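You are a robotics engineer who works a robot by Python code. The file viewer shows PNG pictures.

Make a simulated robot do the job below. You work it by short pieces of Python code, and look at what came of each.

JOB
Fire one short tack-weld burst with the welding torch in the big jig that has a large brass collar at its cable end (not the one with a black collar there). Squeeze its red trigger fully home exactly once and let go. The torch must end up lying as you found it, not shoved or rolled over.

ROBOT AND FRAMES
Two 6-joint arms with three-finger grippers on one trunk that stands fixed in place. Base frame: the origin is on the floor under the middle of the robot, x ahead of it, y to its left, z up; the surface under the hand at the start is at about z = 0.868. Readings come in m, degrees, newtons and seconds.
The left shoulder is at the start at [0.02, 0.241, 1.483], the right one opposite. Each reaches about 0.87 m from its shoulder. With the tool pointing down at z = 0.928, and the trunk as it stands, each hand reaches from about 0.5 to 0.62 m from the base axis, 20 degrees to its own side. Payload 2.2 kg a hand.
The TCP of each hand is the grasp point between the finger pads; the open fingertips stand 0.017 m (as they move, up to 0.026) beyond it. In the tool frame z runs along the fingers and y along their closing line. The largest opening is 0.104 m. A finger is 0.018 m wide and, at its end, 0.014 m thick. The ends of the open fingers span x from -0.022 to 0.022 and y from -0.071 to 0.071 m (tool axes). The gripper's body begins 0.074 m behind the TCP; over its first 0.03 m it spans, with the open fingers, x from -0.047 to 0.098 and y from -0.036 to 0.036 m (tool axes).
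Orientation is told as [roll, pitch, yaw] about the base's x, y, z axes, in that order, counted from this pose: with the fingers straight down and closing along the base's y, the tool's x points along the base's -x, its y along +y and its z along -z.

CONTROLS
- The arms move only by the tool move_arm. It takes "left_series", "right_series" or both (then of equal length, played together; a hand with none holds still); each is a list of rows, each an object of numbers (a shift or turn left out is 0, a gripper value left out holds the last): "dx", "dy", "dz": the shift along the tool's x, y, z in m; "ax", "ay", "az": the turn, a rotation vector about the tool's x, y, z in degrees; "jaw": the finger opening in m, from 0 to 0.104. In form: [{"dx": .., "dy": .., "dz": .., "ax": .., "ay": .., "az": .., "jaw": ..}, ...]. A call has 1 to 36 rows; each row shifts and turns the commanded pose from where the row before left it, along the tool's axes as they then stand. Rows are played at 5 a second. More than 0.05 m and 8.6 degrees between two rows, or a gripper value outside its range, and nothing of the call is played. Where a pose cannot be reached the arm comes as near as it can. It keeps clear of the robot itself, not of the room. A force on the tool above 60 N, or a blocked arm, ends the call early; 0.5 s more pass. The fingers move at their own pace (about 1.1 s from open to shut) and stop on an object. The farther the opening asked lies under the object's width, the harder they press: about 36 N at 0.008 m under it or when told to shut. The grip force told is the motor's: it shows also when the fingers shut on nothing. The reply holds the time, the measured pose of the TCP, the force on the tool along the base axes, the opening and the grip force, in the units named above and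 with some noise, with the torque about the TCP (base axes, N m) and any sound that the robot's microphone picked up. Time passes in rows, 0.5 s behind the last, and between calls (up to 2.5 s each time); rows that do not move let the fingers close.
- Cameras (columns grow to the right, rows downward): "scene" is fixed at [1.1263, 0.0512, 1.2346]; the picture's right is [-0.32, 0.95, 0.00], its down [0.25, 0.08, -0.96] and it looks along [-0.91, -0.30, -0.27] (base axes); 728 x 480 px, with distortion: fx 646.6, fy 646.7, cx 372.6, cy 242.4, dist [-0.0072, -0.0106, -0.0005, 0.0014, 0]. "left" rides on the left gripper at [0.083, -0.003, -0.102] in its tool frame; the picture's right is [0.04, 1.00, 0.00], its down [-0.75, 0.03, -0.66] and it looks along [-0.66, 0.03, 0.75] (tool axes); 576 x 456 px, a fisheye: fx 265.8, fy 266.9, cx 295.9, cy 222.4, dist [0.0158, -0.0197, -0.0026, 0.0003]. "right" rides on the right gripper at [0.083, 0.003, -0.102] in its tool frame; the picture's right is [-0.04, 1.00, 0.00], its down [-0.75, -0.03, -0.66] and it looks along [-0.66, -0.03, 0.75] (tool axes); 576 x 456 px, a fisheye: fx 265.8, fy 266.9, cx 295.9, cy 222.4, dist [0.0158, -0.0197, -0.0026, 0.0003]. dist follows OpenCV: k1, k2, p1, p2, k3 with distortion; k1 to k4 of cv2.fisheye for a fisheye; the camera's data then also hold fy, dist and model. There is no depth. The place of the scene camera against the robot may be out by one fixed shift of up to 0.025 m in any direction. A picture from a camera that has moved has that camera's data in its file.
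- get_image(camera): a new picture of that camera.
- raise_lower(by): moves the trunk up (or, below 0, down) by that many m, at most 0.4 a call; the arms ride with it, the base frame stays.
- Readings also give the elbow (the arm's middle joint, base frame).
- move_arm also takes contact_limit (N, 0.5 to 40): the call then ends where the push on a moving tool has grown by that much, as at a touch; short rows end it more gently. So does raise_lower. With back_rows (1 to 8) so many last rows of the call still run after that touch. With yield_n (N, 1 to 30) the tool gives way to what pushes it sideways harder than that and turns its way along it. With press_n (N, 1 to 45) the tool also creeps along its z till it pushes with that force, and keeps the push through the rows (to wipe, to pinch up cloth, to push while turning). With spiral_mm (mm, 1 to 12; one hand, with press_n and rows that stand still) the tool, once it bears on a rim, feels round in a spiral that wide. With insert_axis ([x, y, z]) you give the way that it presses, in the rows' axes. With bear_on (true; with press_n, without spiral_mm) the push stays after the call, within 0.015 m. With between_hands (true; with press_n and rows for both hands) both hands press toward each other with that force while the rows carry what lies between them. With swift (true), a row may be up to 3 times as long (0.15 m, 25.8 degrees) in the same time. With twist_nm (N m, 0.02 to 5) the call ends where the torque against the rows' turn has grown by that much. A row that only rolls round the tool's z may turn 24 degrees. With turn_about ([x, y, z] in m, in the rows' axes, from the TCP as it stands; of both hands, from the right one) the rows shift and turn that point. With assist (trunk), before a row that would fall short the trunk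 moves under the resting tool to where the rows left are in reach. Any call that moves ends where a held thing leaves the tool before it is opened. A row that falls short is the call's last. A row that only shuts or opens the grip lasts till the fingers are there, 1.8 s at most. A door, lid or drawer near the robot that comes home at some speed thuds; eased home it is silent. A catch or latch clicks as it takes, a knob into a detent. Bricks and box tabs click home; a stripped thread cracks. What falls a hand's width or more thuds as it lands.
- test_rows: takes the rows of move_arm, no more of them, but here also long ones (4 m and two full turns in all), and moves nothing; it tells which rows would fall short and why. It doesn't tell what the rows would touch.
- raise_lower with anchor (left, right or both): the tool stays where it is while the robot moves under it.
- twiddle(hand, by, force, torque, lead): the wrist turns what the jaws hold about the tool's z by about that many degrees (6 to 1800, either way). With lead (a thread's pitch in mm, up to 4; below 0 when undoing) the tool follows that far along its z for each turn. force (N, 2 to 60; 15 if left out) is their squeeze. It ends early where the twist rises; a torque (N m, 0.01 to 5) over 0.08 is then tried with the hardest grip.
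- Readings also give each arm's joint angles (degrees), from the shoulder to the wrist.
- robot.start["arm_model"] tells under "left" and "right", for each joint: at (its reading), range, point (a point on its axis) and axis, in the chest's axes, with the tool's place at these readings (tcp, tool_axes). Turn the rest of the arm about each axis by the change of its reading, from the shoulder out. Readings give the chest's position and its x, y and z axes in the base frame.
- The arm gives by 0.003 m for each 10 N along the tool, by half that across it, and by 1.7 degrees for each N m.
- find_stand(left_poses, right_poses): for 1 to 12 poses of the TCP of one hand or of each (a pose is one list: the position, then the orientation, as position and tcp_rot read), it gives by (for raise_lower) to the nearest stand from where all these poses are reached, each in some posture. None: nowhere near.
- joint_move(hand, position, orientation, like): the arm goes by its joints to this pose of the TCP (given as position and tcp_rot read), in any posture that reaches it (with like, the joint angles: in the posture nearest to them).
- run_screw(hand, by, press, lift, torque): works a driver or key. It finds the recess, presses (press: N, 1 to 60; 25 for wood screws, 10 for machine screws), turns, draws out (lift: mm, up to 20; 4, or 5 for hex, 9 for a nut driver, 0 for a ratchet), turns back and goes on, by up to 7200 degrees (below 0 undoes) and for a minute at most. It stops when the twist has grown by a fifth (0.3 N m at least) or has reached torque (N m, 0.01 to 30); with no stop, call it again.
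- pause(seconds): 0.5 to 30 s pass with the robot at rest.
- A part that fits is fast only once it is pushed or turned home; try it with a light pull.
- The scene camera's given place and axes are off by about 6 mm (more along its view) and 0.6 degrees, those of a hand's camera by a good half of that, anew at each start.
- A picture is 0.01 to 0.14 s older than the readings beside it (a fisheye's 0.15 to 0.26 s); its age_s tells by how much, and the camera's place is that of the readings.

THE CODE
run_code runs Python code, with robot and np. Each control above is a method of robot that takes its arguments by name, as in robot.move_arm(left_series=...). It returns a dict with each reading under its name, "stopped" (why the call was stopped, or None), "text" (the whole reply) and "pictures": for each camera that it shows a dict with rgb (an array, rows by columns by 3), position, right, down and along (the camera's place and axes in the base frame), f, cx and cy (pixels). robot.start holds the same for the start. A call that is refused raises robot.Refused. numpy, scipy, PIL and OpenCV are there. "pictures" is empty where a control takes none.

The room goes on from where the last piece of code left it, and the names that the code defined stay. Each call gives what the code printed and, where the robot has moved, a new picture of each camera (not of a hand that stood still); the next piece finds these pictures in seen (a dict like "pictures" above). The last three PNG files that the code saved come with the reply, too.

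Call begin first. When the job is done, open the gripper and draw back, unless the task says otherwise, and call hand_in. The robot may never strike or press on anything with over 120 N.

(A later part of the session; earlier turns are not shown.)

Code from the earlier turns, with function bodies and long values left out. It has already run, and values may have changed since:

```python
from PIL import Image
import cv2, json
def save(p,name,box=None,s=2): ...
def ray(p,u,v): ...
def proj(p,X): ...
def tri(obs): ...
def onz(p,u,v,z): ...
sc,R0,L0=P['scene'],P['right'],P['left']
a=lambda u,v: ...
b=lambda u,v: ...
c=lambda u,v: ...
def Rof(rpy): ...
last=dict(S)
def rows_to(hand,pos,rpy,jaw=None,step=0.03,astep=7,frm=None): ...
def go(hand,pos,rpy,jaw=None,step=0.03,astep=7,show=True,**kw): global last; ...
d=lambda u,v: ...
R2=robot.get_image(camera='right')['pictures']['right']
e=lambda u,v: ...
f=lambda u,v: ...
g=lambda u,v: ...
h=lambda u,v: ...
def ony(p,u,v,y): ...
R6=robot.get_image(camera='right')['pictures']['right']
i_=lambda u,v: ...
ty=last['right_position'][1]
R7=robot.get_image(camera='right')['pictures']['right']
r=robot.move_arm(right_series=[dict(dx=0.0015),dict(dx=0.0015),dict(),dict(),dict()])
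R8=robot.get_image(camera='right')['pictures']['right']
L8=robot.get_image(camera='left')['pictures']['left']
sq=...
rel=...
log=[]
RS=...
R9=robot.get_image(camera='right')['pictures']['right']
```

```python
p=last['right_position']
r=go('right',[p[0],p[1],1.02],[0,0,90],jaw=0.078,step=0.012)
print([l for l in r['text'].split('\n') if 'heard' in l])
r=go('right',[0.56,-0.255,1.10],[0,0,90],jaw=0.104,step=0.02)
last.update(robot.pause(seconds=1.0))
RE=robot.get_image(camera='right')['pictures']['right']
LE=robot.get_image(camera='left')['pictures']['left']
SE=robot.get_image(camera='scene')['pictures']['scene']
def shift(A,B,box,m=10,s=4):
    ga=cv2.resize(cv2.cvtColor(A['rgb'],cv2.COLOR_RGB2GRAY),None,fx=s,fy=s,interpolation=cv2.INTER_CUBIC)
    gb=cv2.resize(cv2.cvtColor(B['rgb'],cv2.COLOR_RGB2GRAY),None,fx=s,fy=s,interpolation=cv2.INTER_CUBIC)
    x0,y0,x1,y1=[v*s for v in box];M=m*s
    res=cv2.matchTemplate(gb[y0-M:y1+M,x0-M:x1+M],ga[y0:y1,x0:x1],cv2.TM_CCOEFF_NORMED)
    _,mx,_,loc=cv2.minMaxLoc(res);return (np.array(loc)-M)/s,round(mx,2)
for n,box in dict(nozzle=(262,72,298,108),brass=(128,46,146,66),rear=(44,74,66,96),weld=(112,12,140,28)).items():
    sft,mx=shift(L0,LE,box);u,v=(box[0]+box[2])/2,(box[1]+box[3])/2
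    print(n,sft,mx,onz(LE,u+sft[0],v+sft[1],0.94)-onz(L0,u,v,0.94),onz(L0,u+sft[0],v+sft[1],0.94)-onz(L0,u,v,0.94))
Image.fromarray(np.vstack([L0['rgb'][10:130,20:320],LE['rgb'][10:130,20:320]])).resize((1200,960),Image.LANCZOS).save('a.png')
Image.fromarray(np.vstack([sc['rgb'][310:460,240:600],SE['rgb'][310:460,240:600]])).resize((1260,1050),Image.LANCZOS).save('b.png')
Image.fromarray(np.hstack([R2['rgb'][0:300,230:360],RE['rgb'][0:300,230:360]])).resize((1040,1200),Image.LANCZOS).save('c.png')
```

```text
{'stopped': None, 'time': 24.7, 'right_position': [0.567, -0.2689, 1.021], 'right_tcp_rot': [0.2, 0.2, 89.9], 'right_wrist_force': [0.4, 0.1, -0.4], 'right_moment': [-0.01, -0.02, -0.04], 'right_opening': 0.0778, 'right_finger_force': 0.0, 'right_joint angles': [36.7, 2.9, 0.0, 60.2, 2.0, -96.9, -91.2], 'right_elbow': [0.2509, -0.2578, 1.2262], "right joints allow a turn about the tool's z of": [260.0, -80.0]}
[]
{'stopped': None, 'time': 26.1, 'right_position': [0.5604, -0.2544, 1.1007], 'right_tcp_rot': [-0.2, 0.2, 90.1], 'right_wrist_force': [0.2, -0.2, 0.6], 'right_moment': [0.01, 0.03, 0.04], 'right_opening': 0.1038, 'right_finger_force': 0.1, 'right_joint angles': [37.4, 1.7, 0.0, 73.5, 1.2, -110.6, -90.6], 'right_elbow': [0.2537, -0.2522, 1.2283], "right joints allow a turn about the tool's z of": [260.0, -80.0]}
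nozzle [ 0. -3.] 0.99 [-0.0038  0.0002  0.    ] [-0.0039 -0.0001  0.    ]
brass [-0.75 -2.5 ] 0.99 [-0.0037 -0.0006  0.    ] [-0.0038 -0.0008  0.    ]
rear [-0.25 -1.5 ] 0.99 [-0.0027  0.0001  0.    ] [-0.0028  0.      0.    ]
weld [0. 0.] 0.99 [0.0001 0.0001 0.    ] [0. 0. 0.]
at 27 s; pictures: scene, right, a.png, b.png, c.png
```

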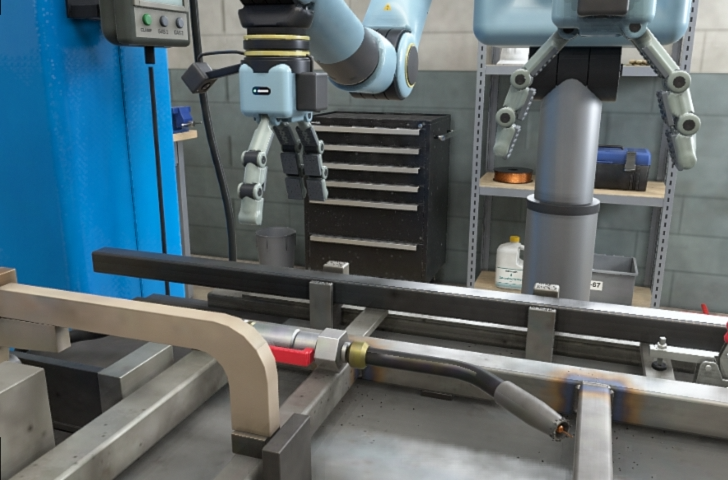

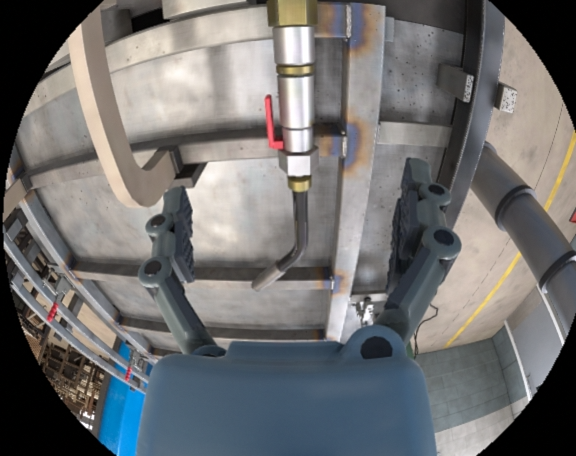

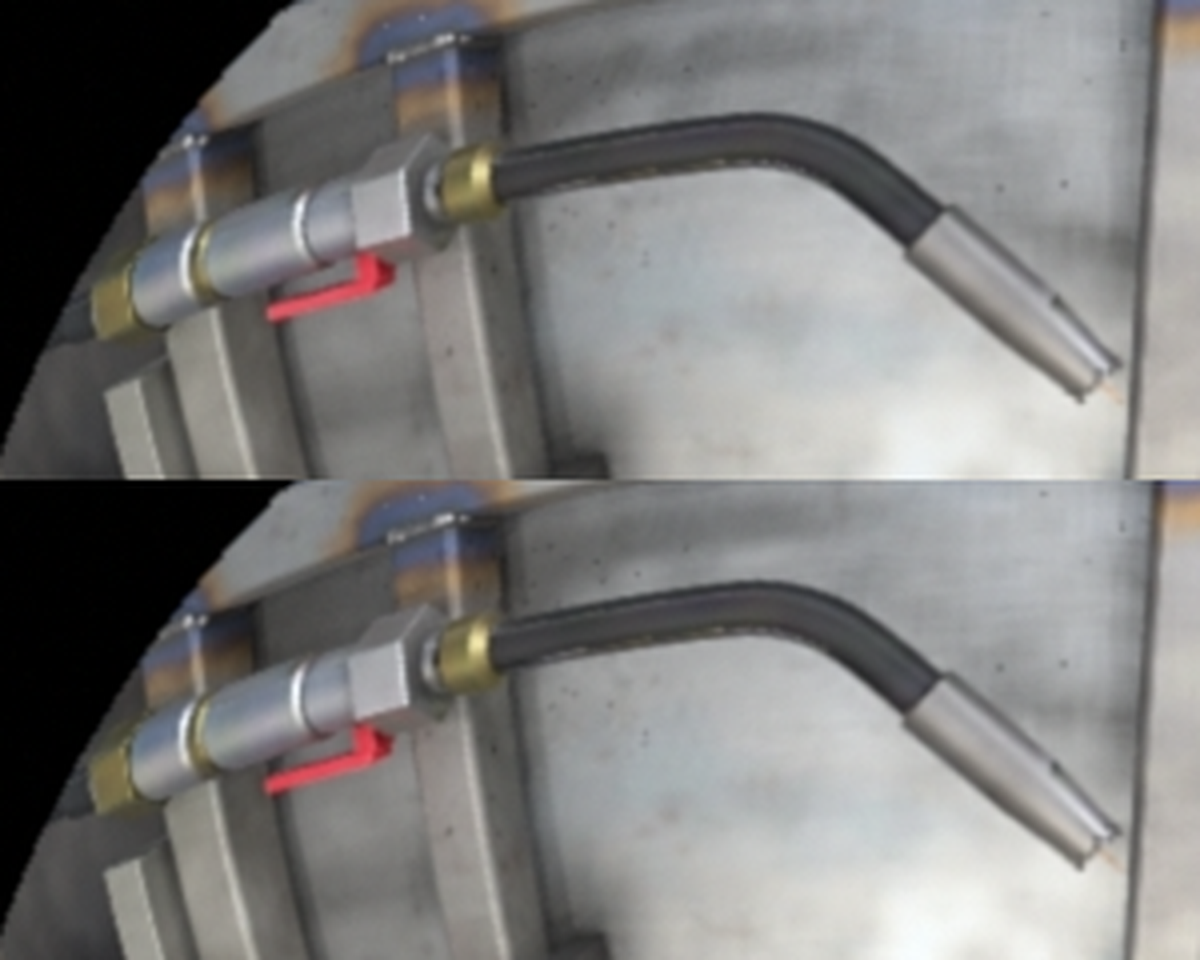

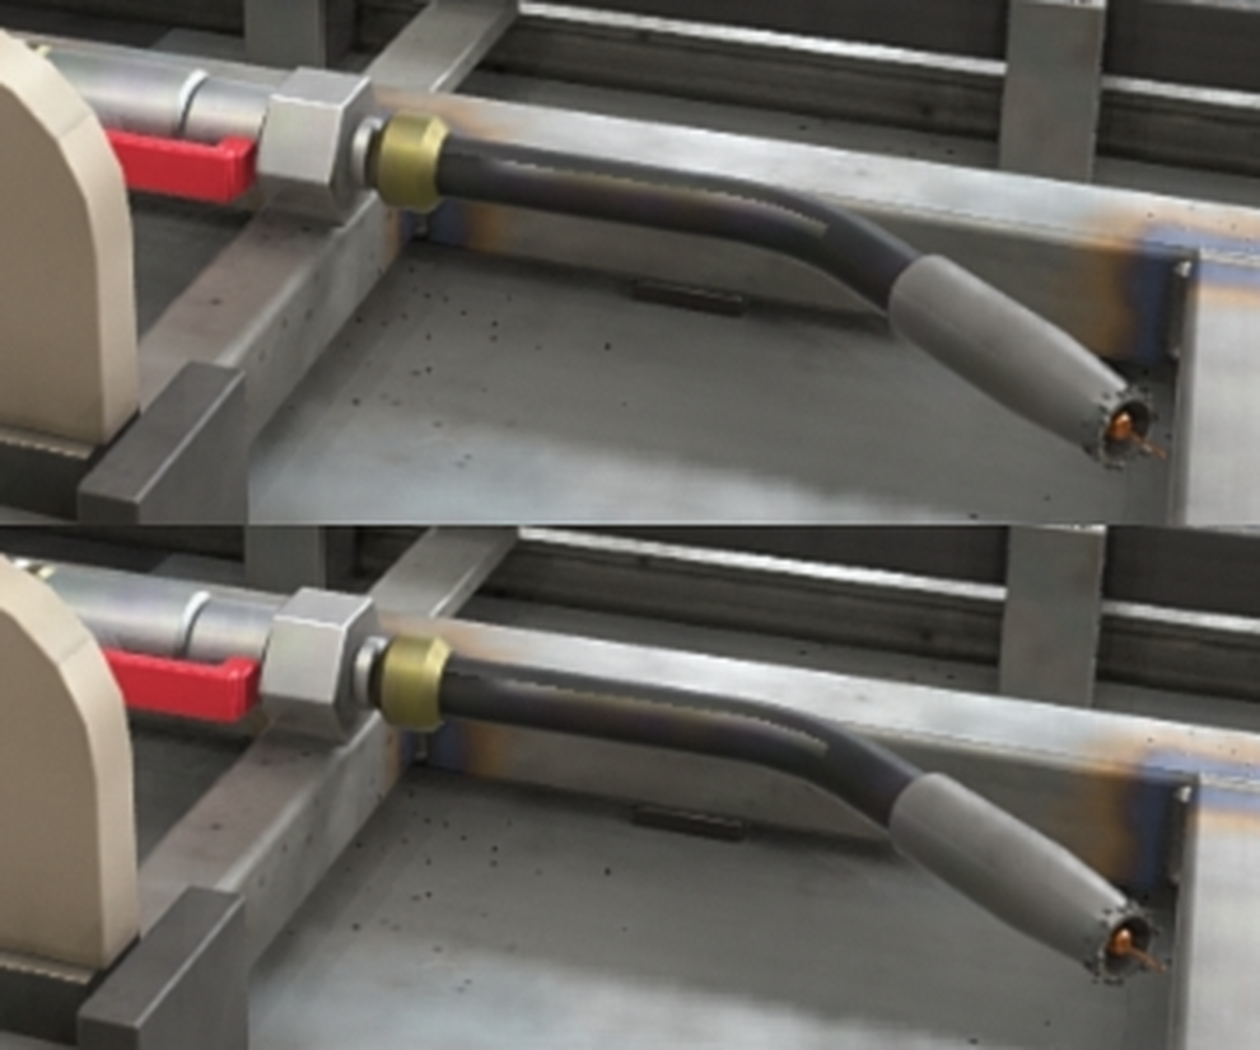

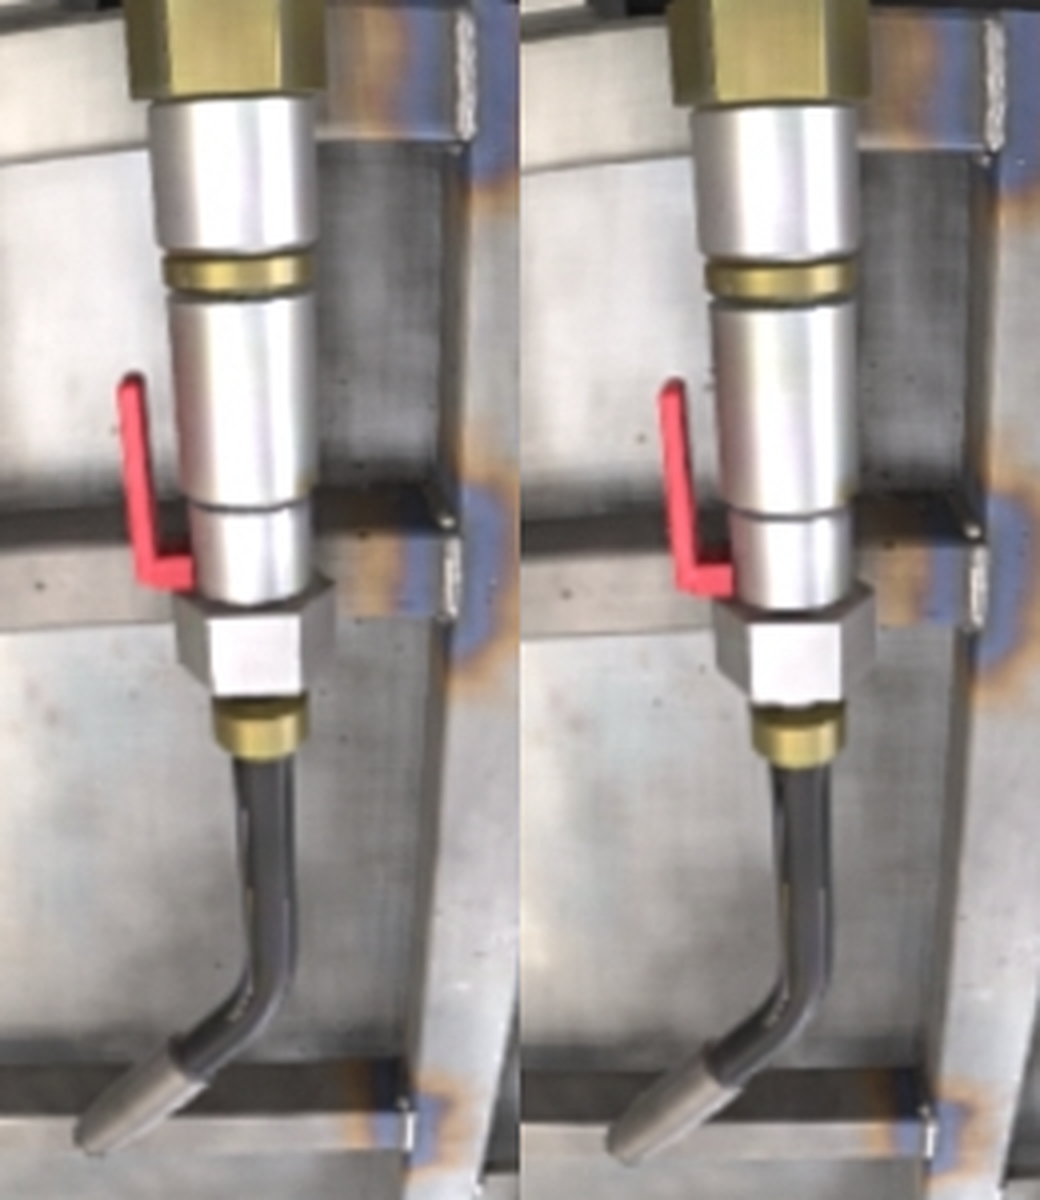

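Request:
hand_in()

```text
Handed in.
```

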